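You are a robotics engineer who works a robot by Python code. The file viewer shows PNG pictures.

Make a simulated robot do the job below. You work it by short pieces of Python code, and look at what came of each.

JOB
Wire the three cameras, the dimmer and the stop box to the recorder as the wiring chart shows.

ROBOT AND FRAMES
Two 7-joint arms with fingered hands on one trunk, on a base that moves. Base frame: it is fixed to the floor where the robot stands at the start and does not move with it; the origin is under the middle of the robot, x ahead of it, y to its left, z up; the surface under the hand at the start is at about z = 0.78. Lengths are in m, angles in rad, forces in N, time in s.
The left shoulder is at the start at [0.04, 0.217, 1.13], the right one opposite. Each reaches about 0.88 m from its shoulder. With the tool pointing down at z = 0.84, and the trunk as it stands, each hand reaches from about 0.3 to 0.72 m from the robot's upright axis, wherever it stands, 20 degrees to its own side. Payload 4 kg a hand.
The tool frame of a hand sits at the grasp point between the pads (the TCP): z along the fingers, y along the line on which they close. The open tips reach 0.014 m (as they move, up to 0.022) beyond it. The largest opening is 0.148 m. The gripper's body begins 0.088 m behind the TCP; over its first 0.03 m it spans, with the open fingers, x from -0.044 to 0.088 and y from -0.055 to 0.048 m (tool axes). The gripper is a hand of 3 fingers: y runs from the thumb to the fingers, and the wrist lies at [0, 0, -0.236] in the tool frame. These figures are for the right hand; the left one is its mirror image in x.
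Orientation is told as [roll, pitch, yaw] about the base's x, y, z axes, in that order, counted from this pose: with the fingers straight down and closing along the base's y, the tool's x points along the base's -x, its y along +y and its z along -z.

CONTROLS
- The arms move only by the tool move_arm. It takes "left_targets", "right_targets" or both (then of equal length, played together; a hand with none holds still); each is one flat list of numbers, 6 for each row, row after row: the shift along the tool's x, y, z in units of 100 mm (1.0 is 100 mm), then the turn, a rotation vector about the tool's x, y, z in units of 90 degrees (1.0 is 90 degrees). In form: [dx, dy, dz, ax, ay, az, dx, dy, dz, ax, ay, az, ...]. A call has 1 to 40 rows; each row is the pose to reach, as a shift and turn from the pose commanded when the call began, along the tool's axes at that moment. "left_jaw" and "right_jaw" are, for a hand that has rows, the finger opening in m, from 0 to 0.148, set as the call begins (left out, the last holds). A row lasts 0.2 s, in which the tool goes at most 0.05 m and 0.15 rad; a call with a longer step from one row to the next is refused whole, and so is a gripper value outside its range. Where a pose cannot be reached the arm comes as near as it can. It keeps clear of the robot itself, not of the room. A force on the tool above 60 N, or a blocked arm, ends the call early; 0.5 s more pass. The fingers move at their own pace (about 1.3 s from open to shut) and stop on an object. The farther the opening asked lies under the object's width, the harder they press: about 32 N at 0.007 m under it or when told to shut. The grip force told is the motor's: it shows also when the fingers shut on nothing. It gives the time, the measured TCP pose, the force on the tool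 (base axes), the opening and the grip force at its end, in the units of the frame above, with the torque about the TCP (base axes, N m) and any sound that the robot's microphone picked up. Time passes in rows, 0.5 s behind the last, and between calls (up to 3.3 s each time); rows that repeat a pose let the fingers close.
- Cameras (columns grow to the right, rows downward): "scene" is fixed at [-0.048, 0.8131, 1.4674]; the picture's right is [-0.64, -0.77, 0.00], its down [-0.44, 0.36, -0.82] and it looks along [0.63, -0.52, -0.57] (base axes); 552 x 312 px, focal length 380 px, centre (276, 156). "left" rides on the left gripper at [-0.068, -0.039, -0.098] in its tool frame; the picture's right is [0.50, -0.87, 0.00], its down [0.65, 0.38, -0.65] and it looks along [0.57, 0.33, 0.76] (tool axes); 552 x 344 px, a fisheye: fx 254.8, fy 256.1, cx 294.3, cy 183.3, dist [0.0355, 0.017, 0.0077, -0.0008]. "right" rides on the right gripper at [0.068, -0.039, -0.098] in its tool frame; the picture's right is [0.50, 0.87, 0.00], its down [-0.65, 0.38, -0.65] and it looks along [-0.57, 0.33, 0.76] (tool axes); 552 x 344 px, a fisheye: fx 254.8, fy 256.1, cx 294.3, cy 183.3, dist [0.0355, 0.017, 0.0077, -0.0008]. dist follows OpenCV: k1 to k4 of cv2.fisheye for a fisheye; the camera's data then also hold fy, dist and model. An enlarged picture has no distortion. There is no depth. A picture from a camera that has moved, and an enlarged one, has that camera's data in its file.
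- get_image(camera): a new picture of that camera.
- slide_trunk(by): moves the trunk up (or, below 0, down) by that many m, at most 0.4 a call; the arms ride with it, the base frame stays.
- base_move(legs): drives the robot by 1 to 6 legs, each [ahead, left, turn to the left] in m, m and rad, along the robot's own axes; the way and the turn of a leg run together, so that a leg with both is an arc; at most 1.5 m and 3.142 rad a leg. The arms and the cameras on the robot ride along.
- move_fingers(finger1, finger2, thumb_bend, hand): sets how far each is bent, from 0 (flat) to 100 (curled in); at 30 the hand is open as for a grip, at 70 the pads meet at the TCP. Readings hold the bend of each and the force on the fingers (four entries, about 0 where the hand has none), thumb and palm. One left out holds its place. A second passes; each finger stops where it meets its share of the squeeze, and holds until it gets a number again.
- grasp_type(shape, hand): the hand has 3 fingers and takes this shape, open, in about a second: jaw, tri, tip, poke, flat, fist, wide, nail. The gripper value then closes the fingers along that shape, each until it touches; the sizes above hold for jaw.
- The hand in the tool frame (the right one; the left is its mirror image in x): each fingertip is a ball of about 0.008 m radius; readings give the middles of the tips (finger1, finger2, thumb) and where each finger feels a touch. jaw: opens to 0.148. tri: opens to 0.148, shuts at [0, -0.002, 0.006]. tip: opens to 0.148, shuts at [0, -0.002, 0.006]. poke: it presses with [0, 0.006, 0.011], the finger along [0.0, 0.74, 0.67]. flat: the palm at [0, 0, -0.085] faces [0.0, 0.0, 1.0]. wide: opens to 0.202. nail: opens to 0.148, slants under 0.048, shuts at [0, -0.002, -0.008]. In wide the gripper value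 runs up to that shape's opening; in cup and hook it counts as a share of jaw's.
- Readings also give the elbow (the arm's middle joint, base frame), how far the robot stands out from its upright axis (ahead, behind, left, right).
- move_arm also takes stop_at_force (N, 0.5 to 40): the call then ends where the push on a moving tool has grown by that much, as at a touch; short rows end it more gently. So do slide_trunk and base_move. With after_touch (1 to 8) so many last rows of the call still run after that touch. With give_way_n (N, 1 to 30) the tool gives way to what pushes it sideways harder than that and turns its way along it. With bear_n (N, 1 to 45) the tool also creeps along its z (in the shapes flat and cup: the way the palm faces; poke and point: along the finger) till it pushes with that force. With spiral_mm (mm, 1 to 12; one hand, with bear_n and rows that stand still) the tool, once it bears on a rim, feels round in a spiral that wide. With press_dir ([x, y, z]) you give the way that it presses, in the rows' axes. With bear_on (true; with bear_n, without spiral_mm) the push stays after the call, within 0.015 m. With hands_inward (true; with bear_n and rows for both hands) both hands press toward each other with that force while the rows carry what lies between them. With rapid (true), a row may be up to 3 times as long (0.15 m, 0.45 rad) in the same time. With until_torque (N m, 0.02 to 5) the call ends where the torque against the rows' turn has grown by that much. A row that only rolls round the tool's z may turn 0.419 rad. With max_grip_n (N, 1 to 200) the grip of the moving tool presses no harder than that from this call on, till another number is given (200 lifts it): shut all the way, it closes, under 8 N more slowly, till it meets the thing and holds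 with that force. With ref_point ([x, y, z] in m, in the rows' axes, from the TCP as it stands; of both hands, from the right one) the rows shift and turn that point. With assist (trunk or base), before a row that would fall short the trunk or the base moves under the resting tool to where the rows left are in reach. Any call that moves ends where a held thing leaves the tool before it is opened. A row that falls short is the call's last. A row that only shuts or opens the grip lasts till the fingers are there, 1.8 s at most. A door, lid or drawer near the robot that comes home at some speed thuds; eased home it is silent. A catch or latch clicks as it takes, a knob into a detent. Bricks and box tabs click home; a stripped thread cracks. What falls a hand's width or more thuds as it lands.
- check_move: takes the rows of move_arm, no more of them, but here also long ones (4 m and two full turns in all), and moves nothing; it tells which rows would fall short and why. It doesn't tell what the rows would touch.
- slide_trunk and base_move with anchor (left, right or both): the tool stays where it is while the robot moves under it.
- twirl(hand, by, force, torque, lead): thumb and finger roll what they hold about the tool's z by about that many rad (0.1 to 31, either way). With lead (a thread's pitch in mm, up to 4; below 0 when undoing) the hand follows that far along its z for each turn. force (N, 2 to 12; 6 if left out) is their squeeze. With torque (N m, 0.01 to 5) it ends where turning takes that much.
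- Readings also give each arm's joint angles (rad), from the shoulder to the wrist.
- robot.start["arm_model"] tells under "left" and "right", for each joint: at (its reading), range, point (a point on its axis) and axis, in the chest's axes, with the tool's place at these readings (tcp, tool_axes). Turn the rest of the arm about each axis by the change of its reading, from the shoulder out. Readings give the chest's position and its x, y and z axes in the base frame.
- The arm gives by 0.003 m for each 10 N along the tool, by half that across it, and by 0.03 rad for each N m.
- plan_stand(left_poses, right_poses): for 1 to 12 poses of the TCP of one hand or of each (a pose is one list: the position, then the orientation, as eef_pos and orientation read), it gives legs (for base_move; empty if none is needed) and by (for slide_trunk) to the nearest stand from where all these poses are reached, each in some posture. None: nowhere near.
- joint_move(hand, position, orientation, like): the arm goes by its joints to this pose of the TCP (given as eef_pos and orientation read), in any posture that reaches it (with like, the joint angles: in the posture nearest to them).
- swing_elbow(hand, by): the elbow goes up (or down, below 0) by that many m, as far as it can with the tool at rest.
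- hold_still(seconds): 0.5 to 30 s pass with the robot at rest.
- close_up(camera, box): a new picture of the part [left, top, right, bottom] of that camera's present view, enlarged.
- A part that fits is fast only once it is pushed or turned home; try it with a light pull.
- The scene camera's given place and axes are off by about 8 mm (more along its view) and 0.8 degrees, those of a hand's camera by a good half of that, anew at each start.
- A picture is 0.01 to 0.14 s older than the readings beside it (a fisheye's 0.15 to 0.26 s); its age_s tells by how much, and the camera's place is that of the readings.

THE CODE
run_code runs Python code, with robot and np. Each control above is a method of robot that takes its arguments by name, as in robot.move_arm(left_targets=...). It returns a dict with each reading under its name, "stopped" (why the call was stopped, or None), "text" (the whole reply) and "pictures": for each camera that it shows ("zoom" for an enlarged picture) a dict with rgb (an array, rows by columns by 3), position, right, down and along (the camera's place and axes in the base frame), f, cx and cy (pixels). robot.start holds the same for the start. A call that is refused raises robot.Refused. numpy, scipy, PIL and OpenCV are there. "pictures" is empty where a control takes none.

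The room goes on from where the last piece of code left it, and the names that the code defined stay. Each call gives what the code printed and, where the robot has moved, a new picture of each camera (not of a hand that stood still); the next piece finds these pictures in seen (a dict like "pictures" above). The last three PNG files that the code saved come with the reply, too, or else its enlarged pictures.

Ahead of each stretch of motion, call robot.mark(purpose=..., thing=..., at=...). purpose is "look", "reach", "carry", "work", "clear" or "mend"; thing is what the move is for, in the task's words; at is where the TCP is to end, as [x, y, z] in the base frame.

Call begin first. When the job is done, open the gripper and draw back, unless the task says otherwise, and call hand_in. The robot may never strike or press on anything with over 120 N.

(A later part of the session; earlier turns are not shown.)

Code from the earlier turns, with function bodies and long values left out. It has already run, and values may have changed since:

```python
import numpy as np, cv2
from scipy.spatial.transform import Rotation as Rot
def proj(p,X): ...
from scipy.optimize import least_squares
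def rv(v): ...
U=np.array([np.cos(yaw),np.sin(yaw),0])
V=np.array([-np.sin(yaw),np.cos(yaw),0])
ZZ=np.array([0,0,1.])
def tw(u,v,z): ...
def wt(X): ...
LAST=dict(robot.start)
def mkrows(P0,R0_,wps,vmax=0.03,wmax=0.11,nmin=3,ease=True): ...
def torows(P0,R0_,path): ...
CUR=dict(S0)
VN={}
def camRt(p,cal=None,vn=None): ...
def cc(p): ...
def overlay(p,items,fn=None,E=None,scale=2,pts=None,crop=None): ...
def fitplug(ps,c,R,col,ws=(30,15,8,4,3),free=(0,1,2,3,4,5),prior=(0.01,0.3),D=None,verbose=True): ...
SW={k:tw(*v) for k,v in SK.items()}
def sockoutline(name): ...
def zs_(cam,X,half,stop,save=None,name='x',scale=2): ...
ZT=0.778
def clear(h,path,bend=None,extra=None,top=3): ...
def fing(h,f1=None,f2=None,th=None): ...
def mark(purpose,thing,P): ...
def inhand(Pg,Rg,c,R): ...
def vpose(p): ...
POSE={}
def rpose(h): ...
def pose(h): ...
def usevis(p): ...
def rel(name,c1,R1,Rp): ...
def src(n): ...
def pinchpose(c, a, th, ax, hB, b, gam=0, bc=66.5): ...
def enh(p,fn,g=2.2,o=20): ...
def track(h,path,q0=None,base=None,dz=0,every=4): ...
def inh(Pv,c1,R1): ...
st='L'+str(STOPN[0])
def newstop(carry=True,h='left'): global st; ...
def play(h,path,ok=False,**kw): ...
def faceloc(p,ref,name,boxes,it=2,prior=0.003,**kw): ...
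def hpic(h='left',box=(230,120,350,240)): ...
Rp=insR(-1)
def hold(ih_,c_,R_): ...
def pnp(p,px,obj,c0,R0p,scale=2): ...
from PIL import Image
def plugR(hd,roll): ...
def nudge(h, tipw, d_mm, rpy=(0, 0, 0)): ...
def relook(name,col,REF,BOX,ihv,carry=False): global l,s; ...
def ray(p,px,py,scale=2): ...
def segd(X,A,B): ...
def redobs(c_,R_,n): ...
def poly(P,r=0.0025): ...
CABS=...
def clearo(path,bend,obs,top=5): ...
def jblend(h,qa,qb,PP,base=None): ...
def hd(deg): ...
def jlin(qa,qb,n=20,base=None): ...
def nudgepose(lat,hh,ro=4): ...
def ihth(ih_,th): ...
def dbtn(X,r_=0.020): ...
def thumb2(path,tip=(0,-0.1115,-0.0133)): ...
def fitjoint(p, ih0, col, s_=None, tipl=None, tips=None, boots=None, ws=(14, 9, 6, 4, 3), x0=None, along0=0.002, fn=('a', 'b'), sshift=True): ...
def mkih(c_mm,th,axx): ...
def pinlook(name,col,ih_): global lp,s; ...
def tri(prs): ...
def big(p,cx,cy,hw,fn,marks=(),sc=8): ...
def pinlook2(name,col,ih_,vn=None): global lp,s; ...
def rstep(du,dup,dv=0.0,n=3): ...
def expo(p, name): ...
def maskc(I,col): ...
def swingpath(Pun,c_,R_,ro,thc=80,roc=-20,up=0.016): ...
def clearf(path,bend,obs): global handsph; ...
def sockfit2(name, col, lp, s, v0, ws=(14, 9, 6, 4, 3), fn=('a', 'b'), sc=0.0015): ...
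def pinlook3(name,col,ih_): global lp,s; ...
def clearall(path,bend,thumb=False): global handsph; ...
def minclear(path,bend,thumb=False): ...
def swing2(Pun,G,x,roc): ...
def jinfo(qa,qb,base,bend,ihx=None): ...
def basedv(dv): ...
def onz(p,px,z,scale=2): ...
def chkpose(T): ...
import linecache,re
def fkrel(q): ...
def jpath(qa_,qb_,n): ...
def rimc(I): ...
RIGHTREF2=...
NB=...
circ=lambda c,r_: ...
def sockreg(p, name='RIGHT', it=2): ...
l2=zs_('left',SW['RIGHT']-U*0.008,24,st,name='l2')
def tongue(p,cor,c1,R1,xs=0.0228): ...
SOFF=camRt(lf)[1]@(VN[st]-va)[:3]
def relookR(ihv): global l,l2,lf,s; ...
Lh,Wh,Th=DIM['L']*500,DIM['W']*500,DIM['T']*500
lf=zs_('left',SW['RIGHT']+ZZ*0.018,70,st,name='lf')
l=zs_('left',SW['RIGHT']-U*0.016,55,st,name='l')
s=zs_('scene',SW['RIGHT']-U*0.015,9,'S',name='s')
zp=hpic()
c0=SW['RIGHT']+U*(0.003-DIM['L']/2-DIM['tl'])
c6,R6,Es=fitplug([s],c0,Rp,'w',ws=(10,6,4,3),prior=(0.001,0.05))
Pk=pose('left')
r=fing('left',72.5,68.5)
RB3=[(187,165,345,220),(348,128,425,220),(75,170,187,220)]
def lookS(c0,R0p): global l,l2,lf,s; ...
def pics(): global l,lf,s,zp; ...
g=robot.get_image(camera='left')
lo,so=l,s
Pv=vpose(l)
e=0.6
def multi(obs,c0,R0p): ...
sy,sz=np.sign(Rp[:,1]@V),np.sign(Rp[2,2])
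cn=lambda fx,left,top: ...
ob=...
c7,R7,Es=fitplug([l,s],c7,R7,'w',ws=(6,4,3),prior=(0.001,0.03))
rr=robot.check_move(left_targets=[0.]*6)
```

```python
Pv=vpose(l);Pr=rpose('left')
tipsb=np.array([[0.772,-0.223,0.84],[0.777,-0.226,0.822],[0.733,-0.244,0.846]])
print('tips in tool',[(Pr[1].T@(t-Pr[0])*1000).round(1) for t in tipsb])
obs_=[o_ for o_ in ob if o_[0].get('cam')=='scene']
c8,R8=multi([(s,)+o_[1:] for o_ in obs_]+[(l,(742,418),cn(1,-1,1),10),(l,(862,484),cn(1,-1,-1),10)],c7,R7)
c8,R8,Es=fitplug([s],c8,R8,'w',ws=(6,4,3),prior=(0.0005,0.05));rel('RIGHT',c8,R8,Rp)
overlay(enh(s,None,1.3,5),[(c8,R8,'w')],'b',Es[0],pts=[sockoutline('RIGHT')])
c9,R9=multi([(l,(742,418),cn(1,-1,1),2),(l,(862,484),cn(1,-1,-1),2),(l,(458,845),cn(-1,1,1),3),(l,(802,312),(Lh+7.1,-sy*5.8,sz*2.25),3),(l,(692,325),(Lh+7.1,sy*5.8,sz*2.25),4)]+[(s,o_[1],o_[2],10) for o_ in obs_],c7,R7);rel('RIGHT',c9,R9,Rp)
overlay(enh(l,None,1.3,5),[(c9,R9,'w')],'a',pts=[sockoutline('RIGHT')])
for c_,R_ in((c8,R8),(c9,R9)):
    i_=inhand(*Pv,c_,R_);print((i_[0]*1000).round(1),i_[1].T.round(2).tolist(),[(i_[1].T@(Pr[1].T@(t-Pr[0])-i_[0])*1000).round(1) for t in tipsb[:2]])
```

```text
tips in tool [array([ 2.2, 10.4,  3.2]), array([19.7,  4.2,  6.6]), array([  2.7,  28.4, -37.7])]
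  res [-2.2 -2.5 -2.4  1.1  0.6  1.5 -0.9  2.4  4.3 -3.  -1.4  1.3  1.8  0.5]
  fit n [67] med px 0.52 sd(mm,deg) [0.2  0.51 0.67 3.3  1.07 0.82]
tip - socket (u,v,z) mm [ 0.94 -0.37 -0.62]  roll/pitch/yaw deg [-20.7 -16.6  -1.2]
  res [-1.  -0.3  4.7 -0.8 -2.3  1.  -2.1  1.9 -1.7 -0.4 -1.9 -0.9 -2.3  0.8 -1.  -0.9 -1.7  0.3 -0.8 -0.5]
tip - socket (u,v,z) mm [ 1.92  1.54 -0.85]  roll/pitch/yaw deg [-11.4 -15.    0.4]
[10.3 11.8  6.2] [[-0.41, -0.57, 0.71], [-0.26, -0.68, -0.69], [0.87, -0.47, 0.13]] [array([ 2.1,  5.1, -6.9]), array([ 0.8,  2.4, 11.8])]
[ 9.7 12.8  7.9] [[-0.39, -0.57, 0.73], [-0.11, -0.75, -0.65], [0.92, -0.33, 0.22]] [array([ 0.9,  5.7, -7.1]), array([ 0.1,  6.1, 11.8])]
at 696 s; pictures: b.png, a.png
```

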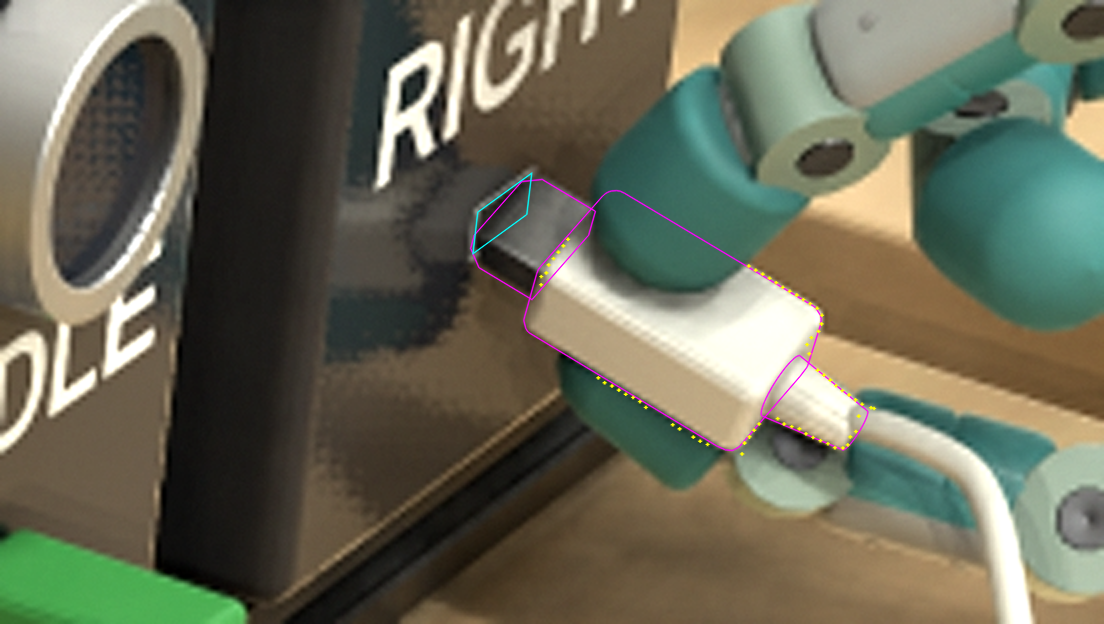

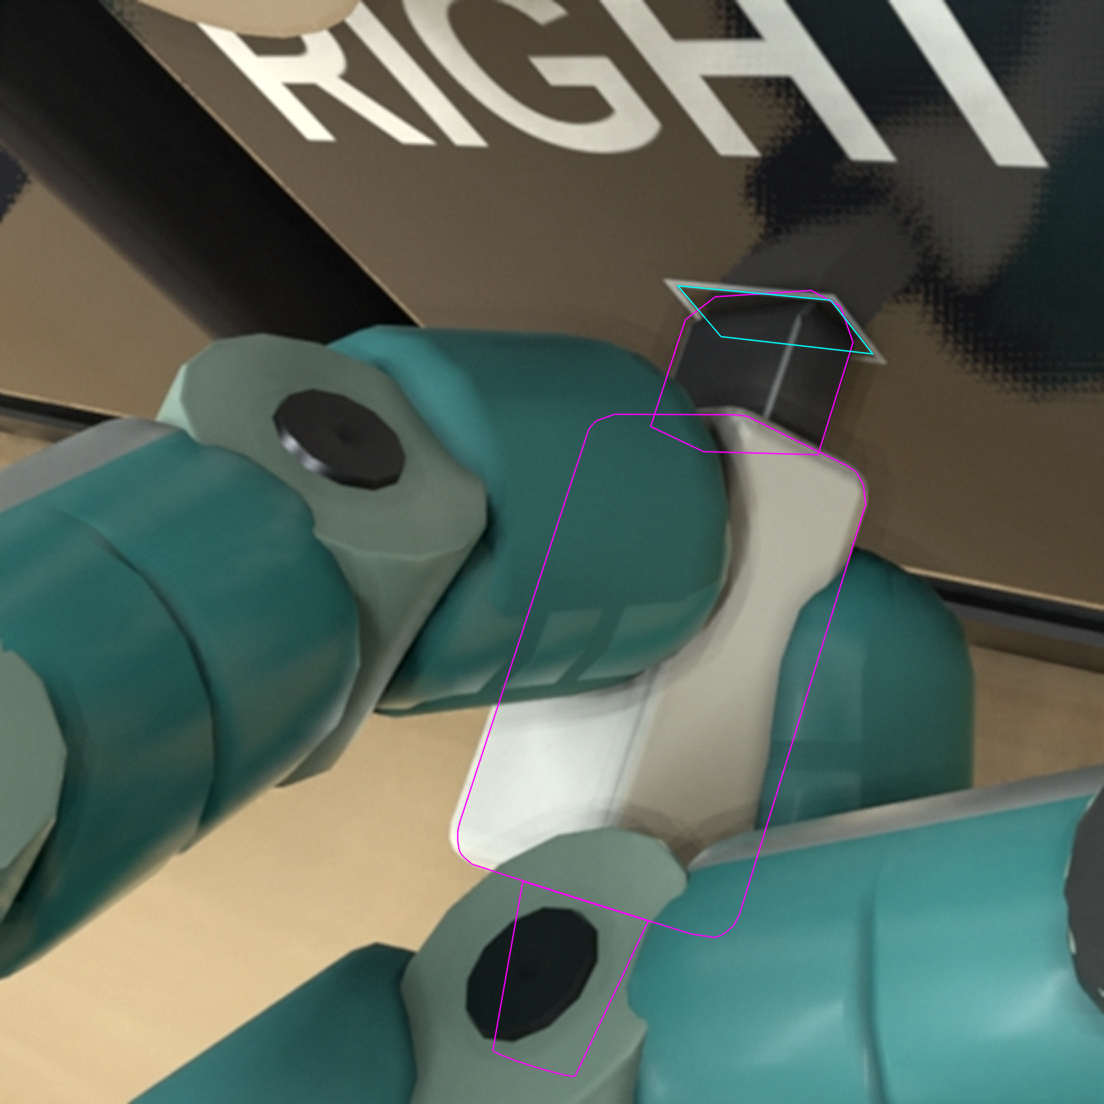

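```python
Rm=Rot.from_matrix([R8,R9]).mean().as_matrix();cm=(c8+c9)/2
ihb=inhand(*Pv,cm,Rm)
usevis(l);P0=pose('left')
for hd_ in (-15,-25,-35):
    Rt=plugR(hd_,-90);ct=tw(0.665,-0.395,ZT+0.0085+0.010)
    dR=Rot.from_matrix(Rt@Rm.T).as_rotvec()
    W1=hold(ihb,cm-U*0.010+ZZ*0.000,rv(dR*0.12)@Rm);W2=hold(ihb,tw(0.674,-0.394,0.816),rv(dR*0.6)@Rm);W3=hold(ihb,ct,Rt)
    path=mkrows(*P0,[W1,W2,W3],0.02,0.125,3,True)
    print(hd_,len(path),np.degrees(np.linalg.norm(dR)).round(0))
    clear('left',path,(72,64,100),extra=NB,top=5);clearo(path,(72,64,100),CABS,2)
    q=track('left',path,every=30)
    Pp=pinchpose(tw(0.665,-0.395,0),Rt[:,0],52,-0.005,0.0095,63.5,gam=0,bc=67)
    track('left',mkrows(*W3,[Pp]),q0=q,every=30)
    print('  ',robot.check_move(left_targets=torows(*P0,path))['text'].split('\n')[0])
```

```text
visual-read tcp mm [-1.1 -0.1 -4.7] [0.08 0.23 0.11]
-15 13 79.0
   clearance mm: [('table', np.float64(9.5), 'f2tip', 12), ('RIGHT', np.float64(10.9), 'f1tip', 0), ('RIGHTlens', np.float64(11.9), 'f1dip', 0), ('rail', np.float64(26.6), 'f2tip', 0), ('MIDlens', np.float64(29.1), 'cam', 12)]
   things mm: [('gcab', 54.1, 'f1prox', 12), ('r1cab', 83.8, 'f1prox', 12)]
    12 [ 0.66  0.82 -0.73  1.77  1.   -1.14 -2.64] elb [ 0.32 -0.11  0.94] m 0.37 dq 0.05
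    4 [ 0.49  0.67 -0.57  1.87  0.68 -1.35 -2.07] elb [ 0.3  -0.15  0.88] m 0.64 dq 0.05
   every row is in reach
-25 14 82.0
   clearance mm: [('table', np.float64(9.5), 'f2tip', 13), ('RIGHT', np.float64(10.7), 'f1tip', 0), ('RIGHTlens', np.float64(11.7), 'f1dip', 0), ('MID', np.float64(18.1), 'cam', 13), ('MIDlens', np.float64(21.8), 'cam', 13)]
   things mm: [('gcab', 45.7, 'f1base', 13), ('r1cab', 84.2, 'f1prox', 13)]
    13 [ 0.71  0.87 -0.79  1.69  1.21 -0.99 -2.96] elb [ 0.33 -0.1   0.95] m 0.05 dq 0.05
    4 [ 0.5   0.76 -0.6   1.83  0.81 -1.15 -2.31] elb [ 0.3  -0.12  0.9 ] m 0.68 dq 0.06
   every row is in reach
-35 14 87.0
   clearance mm: [('MID', np.float64(7.3), 'cam', 13), ('table', np.float64(9.5), 'f2tip', 13), ('RIGHT', np.float64(10.7), 'f1tip', 0), ('RIGHTlens', np.float64(11.6), 'f1dip', 0), ('MIDlens', np.float64(19.9), 'cam', 13)]
   things mm: [('gcab', 37.8, 'f1base', 13), ('r1cab', 80.2, 'body', 13)]
    11 [ 1.04  0.97 -1.27  1.67  1.24 -0.77 -3.  ] elb [ 0.35 -0.09  1.02] m 0.00 dq 0.42
    12 [ 1.53  0.95 -2.04  1.61  1.3  -0.3  -3.  ] elb [ 0.38 -0.1   1.11] m 0.00 dq 0.77
    13 [ 1.73  0.86 -2.42  1.58  1.33 -0.02 -3.  ] elb [ 0.4  -0.12  1.15] m 0.00 dq 0.38
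    4 [ 1.15  1.02 -1.59  1.76  0.68 -0.58 -2.04] elb [ 0.35 -0.08  1.04] m 0.75 dq 0.08
   every row is in reach
at 696 s; pictures: scene
```

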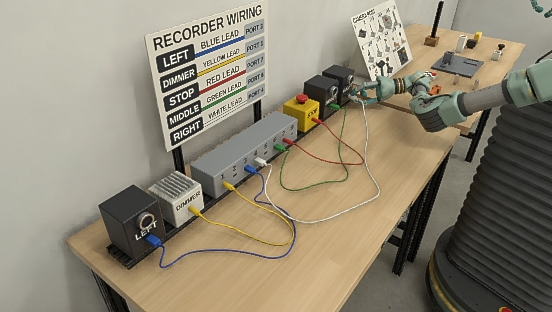

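```python
Rt=plugR(-12,-90);ct=tw(0.660,-0.395,ZT+0.0085+0.009)
dR=Rot.from_matrix(Rt@Rm.T).as_rotvec()
W1=hold(ihb,cm-U*0.010,rv(dR*0.12)@Rm);W2=hold(ihb,tw(0.672,-0.394,0.815),rv(dR*0.6)@Rm);W3=hold(ihb,ct,Rt)
path=mkrows(*P0,[W1,W2,W3],0.02,0.125,3,True)
clear('left',path,(72,64,100),extra=NB,top=5)
mark('mend','white plug',W3[0])
r=play('left',path,ok=True)
print(r.get('heard'),r.get('left_touch'))
newstop(False,'left')
zp=hpic(box=(215,110,365,260));Pv=vpose(zp)
overlay(zp,[(Pv[0]+Pv[1]@ihb[0],Pv[1]@ihb[1],'w')],'a')
s=zs_('scene',ct,12,'S',name='s');s['stop']='SR';overlay(s,[(Pv[0]+Pv[1]@ihb[0],Pv[1]@ihb[1],'w')],'b')
```

```text
clearance mm: [('table', np.float64(8.5), 'f2tip', 12), ('RIGHT', np.float64(10.9), 'f1tip', 0), ('RIGHTlens', np.float64(11.8), 'f1dip', 0), ('rail', np.float64(26.5), 'f2tip', 0), ('nbtable', np.float64(34.9), 'body', 0)]
t 699.7 stopped None | uvz [ 0.6668 -0.3902  0.8149] F(uvz) [-0.3 -0.1 -0.2] T [-0.01  0.02 -0.02] w 0.0316 gf 8.4
   q [0.641, 0.831, -0.698, 1.836, 0.974, -1.22, -2.531] elb [ 0.322 -0.107  0.928] bend [78.0, 69.0, 100.0] ff [8.4, 8.3, 0.0, 0.0, 0.0, 0.1] tips [[0.0059, -0.0035, -0.0038], [0.0014, 0.0203, 0.005], [0.0001, 0.0291, -0.0378]]
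   > left joints allow a turn about the tool's z of: [1.745, -5.236]
   err mm(uvz) [-1.2  0.7 -1.1] deg [ 0.29  0.43 -0.04] rows 13
None [[-0.0097, 0.0134, -0.0086], [-0.0005, 0.0181, 0.0036], None]
at 700 s; pictures: scene, left, a.png, b.png
```

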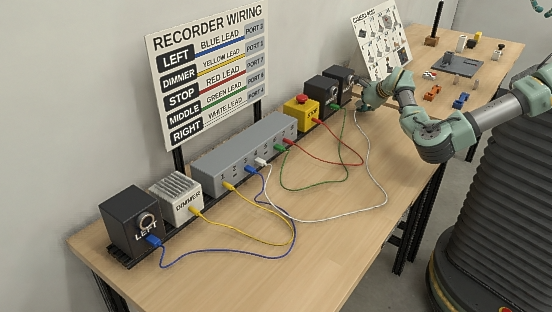

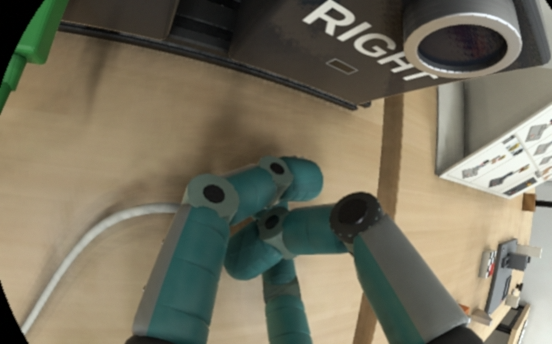

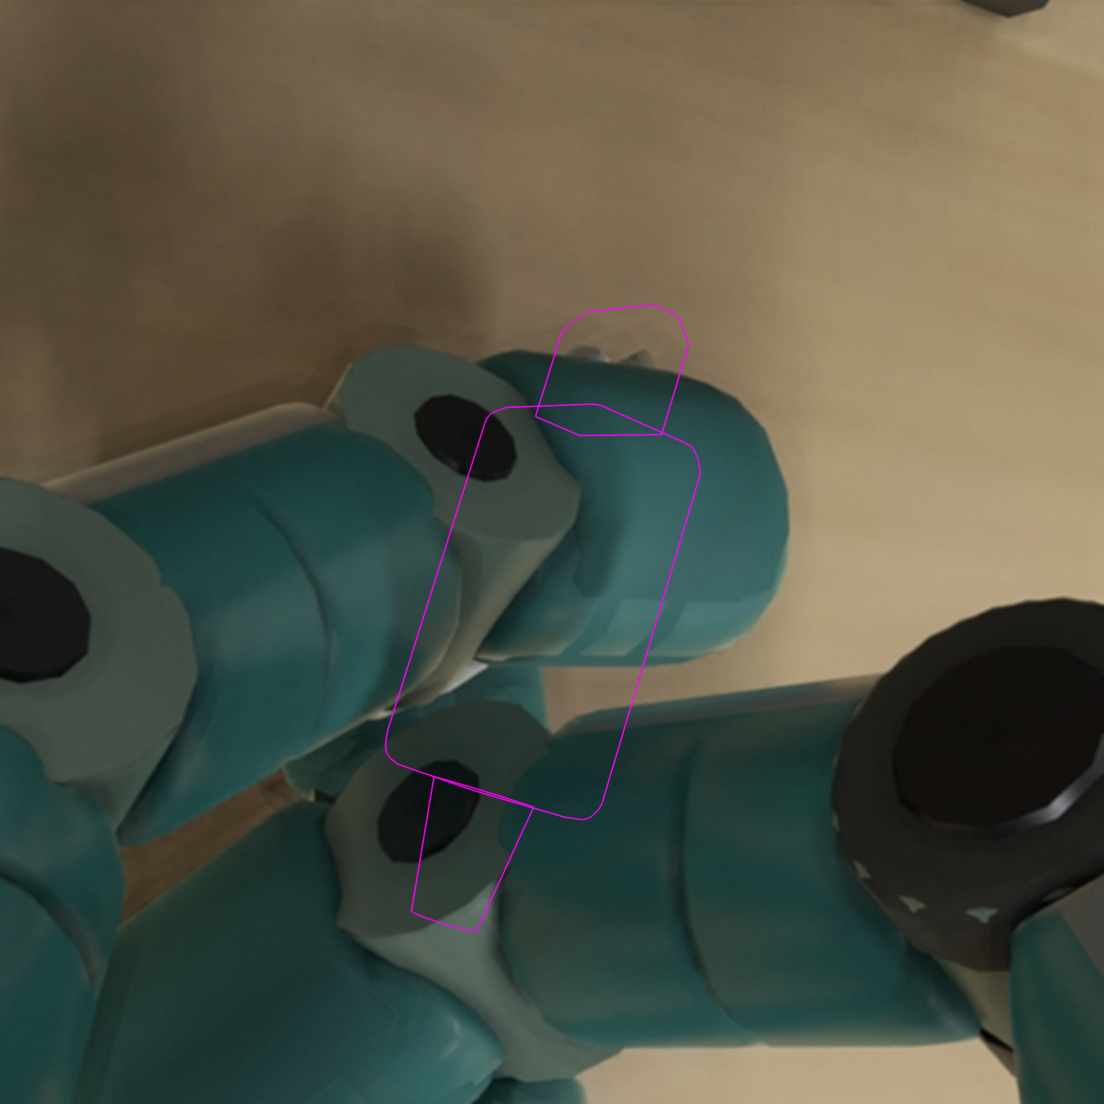

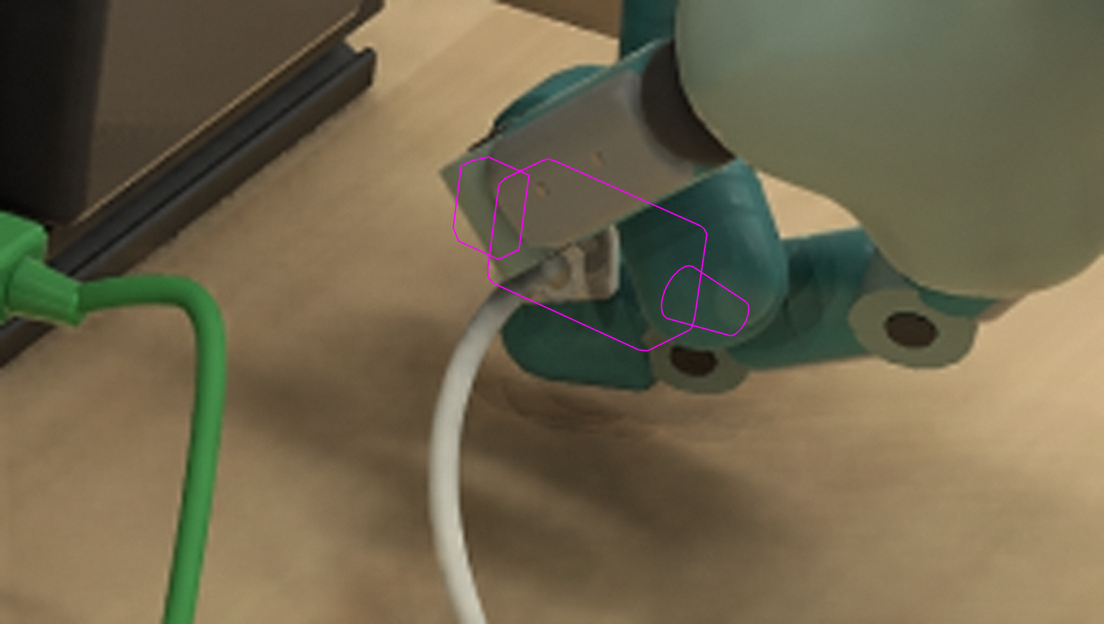

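```python
X=Pv[0]+Pv[1]@np.array([0.0,0.012,0.0])
s=zs_('scene',X,6,'S',name='s');s['stop']='SR'
Image.fromarray(cv2.resize(enh(s,None,1.8,5)['rgb'][60:250,150:400],None,fx=4.4,fy=4.4,interpolation=cv2.INTER_CUBIC)).save('a.png')
zq=hpic(box=(225,140,315,230));Image.fromarray(cv2.resize(enh(zq,None,2.0,5)['rgb'],None,fx=2,fy=2,interpolation=cv2.INTER_CUBIC)).save('b.png')
print(proj(CUR['right'],X))
zr=zs_('right',X,22,None,name='zr');overlay(enh(zr,None,1.5,5),[],'c',pts=[X])
print(wt(Pv[0]),[wt(Pv[1][:,i]).round(2) for i in range(3)])
print([wt(Pv[0]+Pv[1]@np.array(t)).round(4) for t in LAST['left_fingertips']],[wt(Pv[0]+Pv[1]@np.array(t)).round(4) for t in LAST['left_touch'][:2]])
```

```text
[[447.7914 262.3628]]
[ 0.6678 -0.3892  0.8133] [array([-0.58, -0.8 , -0.18]), array([-0.47,  0.51, -0.72]), array([ 0.67, -0.33, -0.67])]
[array([ 0.6635, -0.3944,  0.8172]), array([ 0.6607, -0.3817,  0.795 ]), array([ 0.6288, -0.362 ,  0.8175])] [array([ 0.6613, -0.3718,  0.8111]), array([ 0.6619, -0.3808,  0.7979])]
at 700 s; pictures: a.png, b.png, c.png
```

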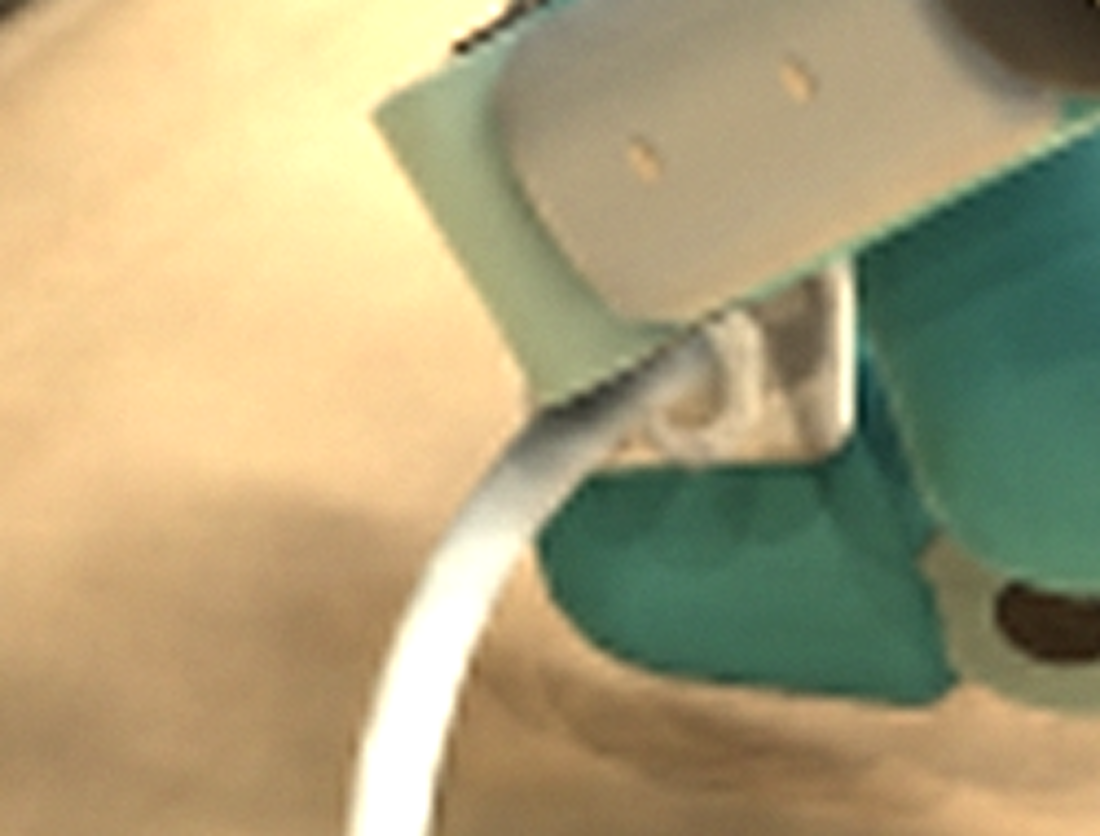

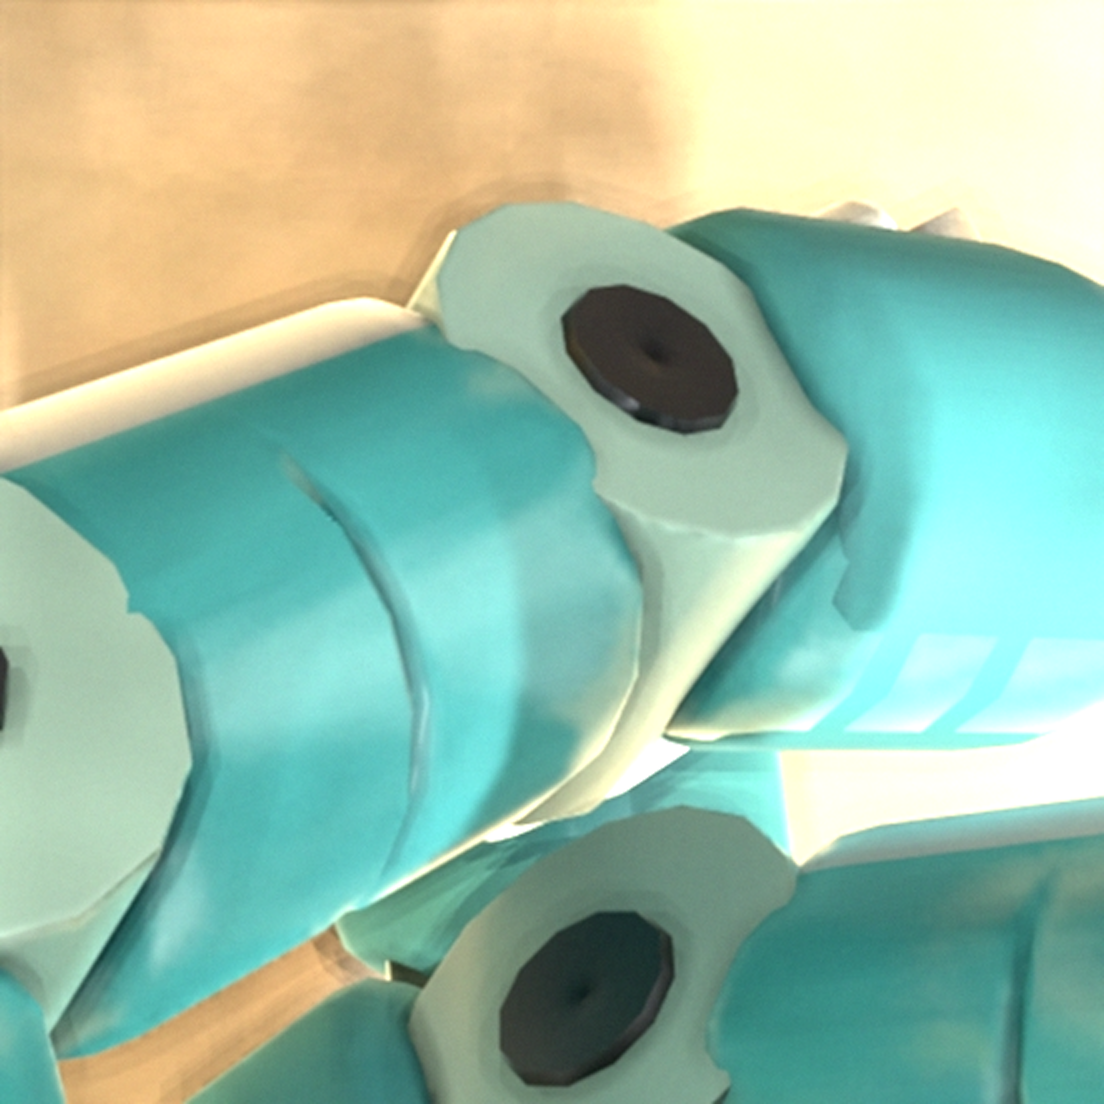

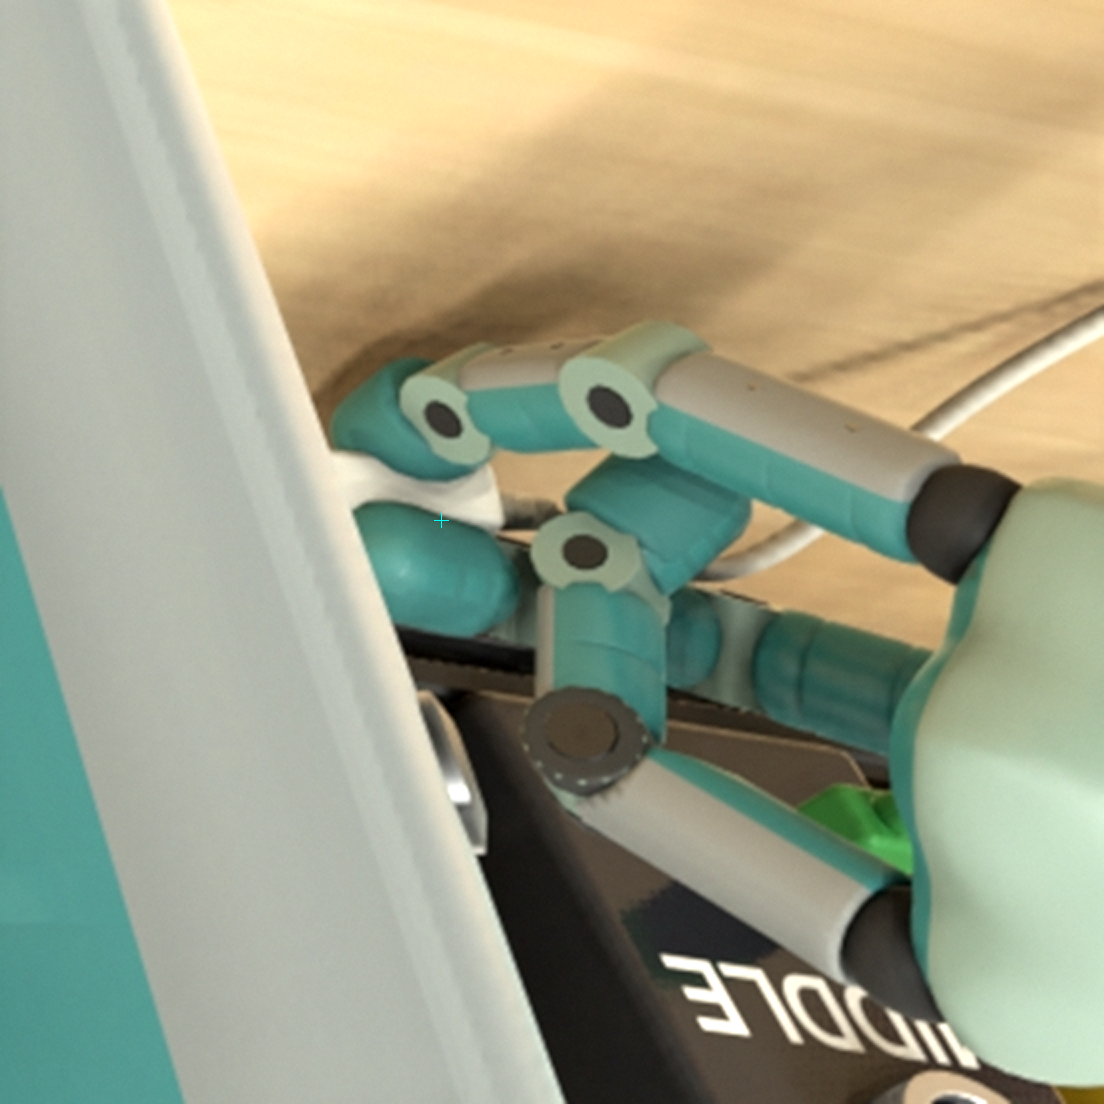

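```python
o,d=ray(s,2*(150+700/4.4),2*(60+385/4.4));a0=d.copy();print('los',wt(d).round(2))
y0=np.cross(a0,ZZ);y0/=np.linalg.norm(y0);R0p=np.stack([a0,y0,np.cross(a0,y0)],1);print(wt(R0p[:,1]).round(2),wt(R0p[:,2]).round(2))
c0=tw(0.664,-0.384,0.803)
sp=lambda x,y:(2*(150+x/4.4),2*(60+y/4.4))
ob=[(s,sp(846,452),cn(-1,-1,-1),2),(s,sp(690,390),(-Lh-10,0,0),3),(s,sp(848,262),cn(-1,-1,1),4),(zq,(860,210),cn(1,1,1),12),(zq,(958,212),(Lh+7.5,sy*5.8,sz*1.5),12),(zq,(510,832),cn(-1,-1,1),40)]
cA,RA=multi(ob,c0,R0p);print(wt(cA),[wt(RA[:,i]).round(2) for i in range(3)])
ihc=inh(Pv,cA,RA)
overlay(enh(s,None,1.8,5),[(cA,RA,'w')],'a');overlay(enh(zq,None,1.6,5),[(cA,RA,'w')],'b');overlay(enh(zr,None,1.4,5),[(cA,RA,'w')],'c')
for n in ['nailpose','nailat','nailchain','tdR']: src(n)
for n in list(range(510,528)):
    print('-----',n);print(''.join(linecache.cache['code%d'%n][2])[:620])
```

```text
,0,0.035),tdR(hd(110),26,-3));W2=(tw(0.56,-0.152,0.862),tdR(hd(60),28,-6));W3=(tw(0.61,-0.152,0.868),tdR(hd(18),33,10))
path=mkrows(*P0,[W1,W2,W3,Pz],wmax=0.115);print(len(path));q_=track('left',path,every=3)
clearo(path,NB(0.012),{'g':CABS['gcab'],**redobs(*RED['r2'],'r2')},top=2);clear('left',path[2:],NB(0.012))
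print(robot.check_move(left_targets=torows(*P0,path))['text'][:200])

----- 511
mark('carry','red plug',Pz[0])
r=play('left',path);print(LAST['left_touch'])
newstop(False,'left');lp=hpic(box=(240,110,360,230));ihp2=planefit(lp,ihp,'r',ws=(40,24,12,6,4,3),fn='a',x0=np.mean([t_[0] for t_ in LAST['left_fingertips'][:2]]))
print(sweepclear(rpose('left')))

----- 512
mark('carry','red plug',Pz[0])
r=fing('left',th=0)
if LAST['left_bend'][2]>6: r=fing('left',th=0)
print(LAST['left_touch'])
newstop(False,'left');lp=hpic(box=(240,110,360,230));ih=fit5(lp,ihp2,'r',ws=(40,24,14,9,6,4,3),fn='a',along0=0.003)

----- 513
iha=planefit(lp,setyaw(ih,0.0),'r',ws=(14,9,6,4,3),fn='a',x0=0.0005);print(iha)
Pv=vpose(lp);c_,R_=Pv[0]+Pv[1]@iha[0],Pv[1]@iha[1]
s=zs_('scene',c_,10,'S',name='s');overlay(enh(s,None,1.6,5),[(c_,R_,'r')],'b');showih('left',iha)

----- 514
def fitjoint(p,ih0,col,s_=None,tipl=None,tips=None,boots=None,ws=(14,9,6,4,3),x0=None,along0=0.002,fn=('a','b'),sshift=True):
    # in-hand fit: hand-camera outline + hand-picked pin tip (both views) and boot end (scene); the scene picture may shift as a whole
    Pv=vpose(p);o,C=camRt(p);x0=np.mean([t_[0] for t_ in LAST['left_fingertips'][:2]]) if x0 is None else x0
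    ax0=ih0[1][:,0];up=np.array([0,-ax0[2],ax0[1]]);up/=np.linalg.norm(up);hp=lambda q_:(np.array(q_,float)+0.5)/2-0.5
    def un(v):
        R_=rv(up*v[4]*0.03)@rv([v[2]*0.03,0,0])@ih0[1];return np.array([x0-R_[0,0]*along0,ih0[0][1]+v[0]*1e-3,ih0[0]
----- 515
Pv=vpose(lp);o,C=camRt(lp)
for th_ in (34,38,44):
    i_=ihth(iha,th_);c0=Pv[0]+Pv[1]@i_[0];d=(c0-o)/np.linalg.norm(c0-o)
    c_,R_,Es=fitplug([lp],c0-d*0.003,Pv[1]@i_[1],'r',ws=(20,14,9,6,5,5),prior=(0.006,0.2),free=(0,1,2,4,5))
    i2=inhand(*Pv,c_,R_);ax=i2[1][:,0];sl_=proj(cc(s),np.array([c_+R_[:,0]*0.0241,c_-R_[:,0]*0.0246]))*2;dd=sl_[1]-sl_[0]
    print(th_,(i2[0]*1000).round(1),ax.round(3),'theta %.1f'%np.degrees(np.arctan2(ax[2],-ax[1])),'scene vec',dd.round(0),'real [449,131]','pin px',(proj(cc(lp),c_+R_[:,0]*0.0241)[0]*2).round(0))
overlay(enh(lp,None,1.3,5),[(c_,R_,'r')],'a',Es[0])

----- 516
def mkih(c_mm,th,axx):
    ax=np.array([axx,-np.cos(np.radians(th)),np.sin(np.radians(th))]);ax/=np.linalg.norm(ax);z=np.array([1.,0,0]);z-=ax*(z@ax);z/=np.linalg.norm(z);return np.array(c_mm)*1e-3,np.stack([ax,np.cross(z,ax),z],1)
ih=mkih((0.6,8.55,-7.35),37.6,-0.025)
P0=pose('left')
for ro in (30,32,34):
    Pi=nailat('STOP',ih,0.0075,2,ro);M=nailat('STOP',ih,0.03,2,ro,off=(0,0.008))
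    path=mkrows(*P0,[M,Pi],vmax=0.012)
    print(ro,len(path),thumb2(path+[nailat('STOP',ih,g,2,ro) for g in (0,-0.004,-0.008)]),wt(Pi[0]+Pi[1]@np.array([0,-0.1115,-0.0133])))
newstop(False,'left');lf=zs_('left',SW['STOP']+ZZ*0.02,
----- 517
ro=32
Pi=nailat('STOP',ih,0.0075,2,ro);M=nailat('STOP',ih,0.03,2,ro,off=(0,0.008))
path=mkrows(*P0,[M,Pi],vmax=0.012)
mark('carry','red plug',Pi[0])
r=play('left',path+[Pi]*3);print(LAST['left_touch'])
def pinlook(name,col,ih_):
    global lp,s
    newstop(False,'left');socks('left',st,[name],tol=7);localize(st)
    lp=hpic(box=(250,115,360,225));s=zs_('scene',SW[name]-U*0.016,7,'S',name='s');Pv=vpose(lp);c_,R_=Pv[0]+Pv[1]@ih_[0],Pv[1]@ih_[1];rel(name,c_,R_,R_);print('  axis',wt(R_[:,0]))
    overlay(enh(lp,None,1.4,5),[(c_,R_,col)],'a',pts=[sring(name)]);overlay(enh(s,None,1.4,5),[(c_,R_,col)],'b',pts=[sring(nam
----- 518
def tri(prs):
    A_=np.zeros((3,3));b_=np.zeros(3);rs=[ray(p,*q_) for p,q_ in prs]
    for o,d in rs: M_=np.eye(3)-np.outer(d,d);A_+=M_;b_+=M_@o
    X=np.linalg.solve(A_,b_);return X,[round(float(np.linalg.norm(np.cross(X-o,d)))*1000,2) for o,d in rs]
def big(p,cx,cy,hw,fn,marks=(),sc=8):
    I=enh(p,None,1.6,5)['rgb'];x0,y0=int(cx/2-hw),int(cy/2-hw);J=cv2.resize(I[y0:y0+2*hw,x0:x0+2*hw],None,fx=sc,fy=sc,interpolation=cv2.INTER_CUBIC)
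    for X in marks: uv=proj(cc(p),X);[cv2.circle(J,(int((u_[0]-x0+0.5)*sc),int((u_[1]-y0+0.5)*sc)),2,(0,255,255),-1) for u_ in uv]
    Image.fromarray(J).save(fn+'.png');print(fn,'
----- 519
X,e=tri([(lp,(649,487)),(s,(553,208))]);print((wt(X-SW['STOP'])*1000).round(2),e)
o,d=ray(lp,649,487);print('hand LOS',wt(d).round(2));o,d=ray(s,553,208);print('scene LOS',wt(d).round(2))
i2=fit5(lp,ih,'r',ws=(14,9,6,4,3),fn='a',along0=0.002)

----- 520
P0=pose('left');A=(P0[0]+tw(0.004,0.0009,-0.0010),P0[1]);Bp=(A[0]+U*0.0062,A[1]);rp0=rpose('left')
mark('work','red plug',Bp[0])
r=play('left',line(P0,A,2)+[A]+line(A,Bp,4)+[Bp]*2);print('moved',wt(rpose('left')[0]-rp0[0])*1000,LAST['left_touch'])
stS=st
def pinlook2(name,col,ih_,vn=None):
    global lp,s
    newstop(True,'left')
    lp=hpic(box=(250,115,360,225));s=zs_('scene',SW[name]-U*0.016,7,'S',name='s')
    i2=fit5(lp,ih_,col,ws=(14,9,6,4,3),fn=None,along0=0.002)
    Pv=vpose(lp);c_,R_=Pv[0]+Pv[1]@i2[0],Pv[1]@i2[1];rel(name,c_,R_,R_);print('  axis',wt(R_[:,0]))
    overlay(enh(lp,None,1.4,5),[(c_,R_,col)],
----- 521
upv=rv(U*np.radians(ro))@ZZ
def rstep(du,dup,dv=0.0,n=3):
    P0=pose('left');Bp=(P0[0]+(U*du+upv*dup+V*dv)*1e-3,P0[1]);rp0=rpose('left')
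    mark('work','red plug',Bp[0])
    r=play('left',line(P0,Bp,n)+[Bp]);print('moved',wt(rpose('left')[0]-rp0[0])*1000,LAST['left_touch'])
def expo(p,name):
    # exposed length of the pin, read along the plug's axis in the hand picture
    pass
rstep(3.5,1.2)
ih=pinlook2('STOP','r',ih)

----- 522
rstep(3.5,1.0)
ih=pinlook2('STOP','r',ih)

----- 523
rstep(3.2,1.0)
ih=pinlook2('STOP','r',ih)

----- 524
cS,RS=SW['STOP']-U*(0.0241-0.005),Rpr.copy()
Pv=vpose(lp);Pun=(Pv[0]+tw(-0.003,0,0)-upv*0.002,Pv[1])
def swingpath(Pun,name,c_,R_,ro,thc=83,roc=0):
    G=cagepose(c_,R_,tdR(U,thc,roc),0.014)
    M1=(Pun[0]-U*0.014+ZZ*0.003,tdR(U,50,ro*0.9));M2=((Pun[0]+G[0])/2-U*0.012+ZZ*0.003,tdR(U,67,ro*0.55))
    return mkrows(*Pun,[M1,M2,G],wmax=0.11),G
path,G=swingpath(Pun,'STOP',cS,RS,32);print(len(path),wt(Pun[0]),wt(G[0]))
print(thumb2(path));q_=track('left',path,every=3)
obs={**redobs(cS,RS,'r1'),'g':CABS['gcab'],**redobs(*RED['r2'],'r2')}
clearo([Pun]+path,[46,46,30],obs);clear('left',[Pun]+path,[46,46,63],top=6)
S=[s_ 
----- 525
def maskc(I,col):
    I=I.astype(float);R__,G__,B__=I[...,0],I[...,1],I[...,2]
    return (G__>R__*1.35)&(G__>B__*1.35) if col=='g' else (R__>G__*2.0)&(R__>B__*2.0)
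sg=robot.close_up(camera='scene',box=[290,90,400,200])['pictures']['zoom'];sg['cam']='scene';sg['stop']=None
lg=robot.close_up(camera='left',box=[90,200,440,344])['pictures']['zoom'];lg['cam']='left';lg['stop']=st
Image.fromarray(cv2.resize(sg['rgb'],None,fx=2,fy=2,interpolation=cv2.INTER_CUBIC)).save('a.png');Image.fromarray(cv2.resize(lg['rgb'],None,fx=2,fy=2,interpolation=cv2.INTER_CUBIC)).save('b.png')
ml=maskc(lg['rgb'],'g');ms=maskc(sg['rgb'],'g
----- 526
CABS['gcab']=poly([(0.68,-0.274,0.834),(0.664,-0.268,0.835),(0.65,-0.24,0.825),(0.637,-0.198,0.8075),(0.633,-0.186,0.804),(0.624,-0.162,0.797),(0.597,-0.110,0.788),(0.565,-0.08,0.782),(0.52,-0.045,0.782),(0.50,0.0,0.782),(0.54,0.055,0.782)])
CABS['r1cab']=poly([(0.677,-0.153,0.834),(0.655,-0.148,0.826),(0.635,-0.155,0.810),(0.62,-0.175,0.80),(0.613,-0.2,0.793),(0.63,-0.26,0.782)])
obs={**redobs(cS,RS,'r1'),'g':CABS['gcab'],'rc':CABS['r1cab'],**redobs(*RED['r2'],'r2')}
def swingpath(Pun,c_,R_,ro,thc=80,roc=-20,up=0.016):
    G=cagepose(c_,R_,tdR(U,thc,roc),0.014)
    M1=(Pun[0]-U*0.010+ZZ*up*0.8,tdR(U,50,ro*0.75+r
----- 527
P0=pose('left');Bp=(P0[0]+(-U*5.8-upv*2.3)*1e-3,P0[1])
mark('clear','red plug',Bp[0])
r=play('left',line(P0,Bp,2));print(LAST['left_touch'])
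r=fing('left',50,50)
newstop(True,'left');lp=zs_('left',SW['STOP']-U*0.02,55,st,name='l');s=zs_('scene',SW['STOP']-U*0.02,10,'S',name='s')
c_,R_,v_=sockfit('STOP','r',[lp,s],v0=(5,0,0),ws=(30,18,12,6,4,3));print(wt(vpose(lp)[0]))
at 700 s; pictures: a.png, b.png, c.png
```

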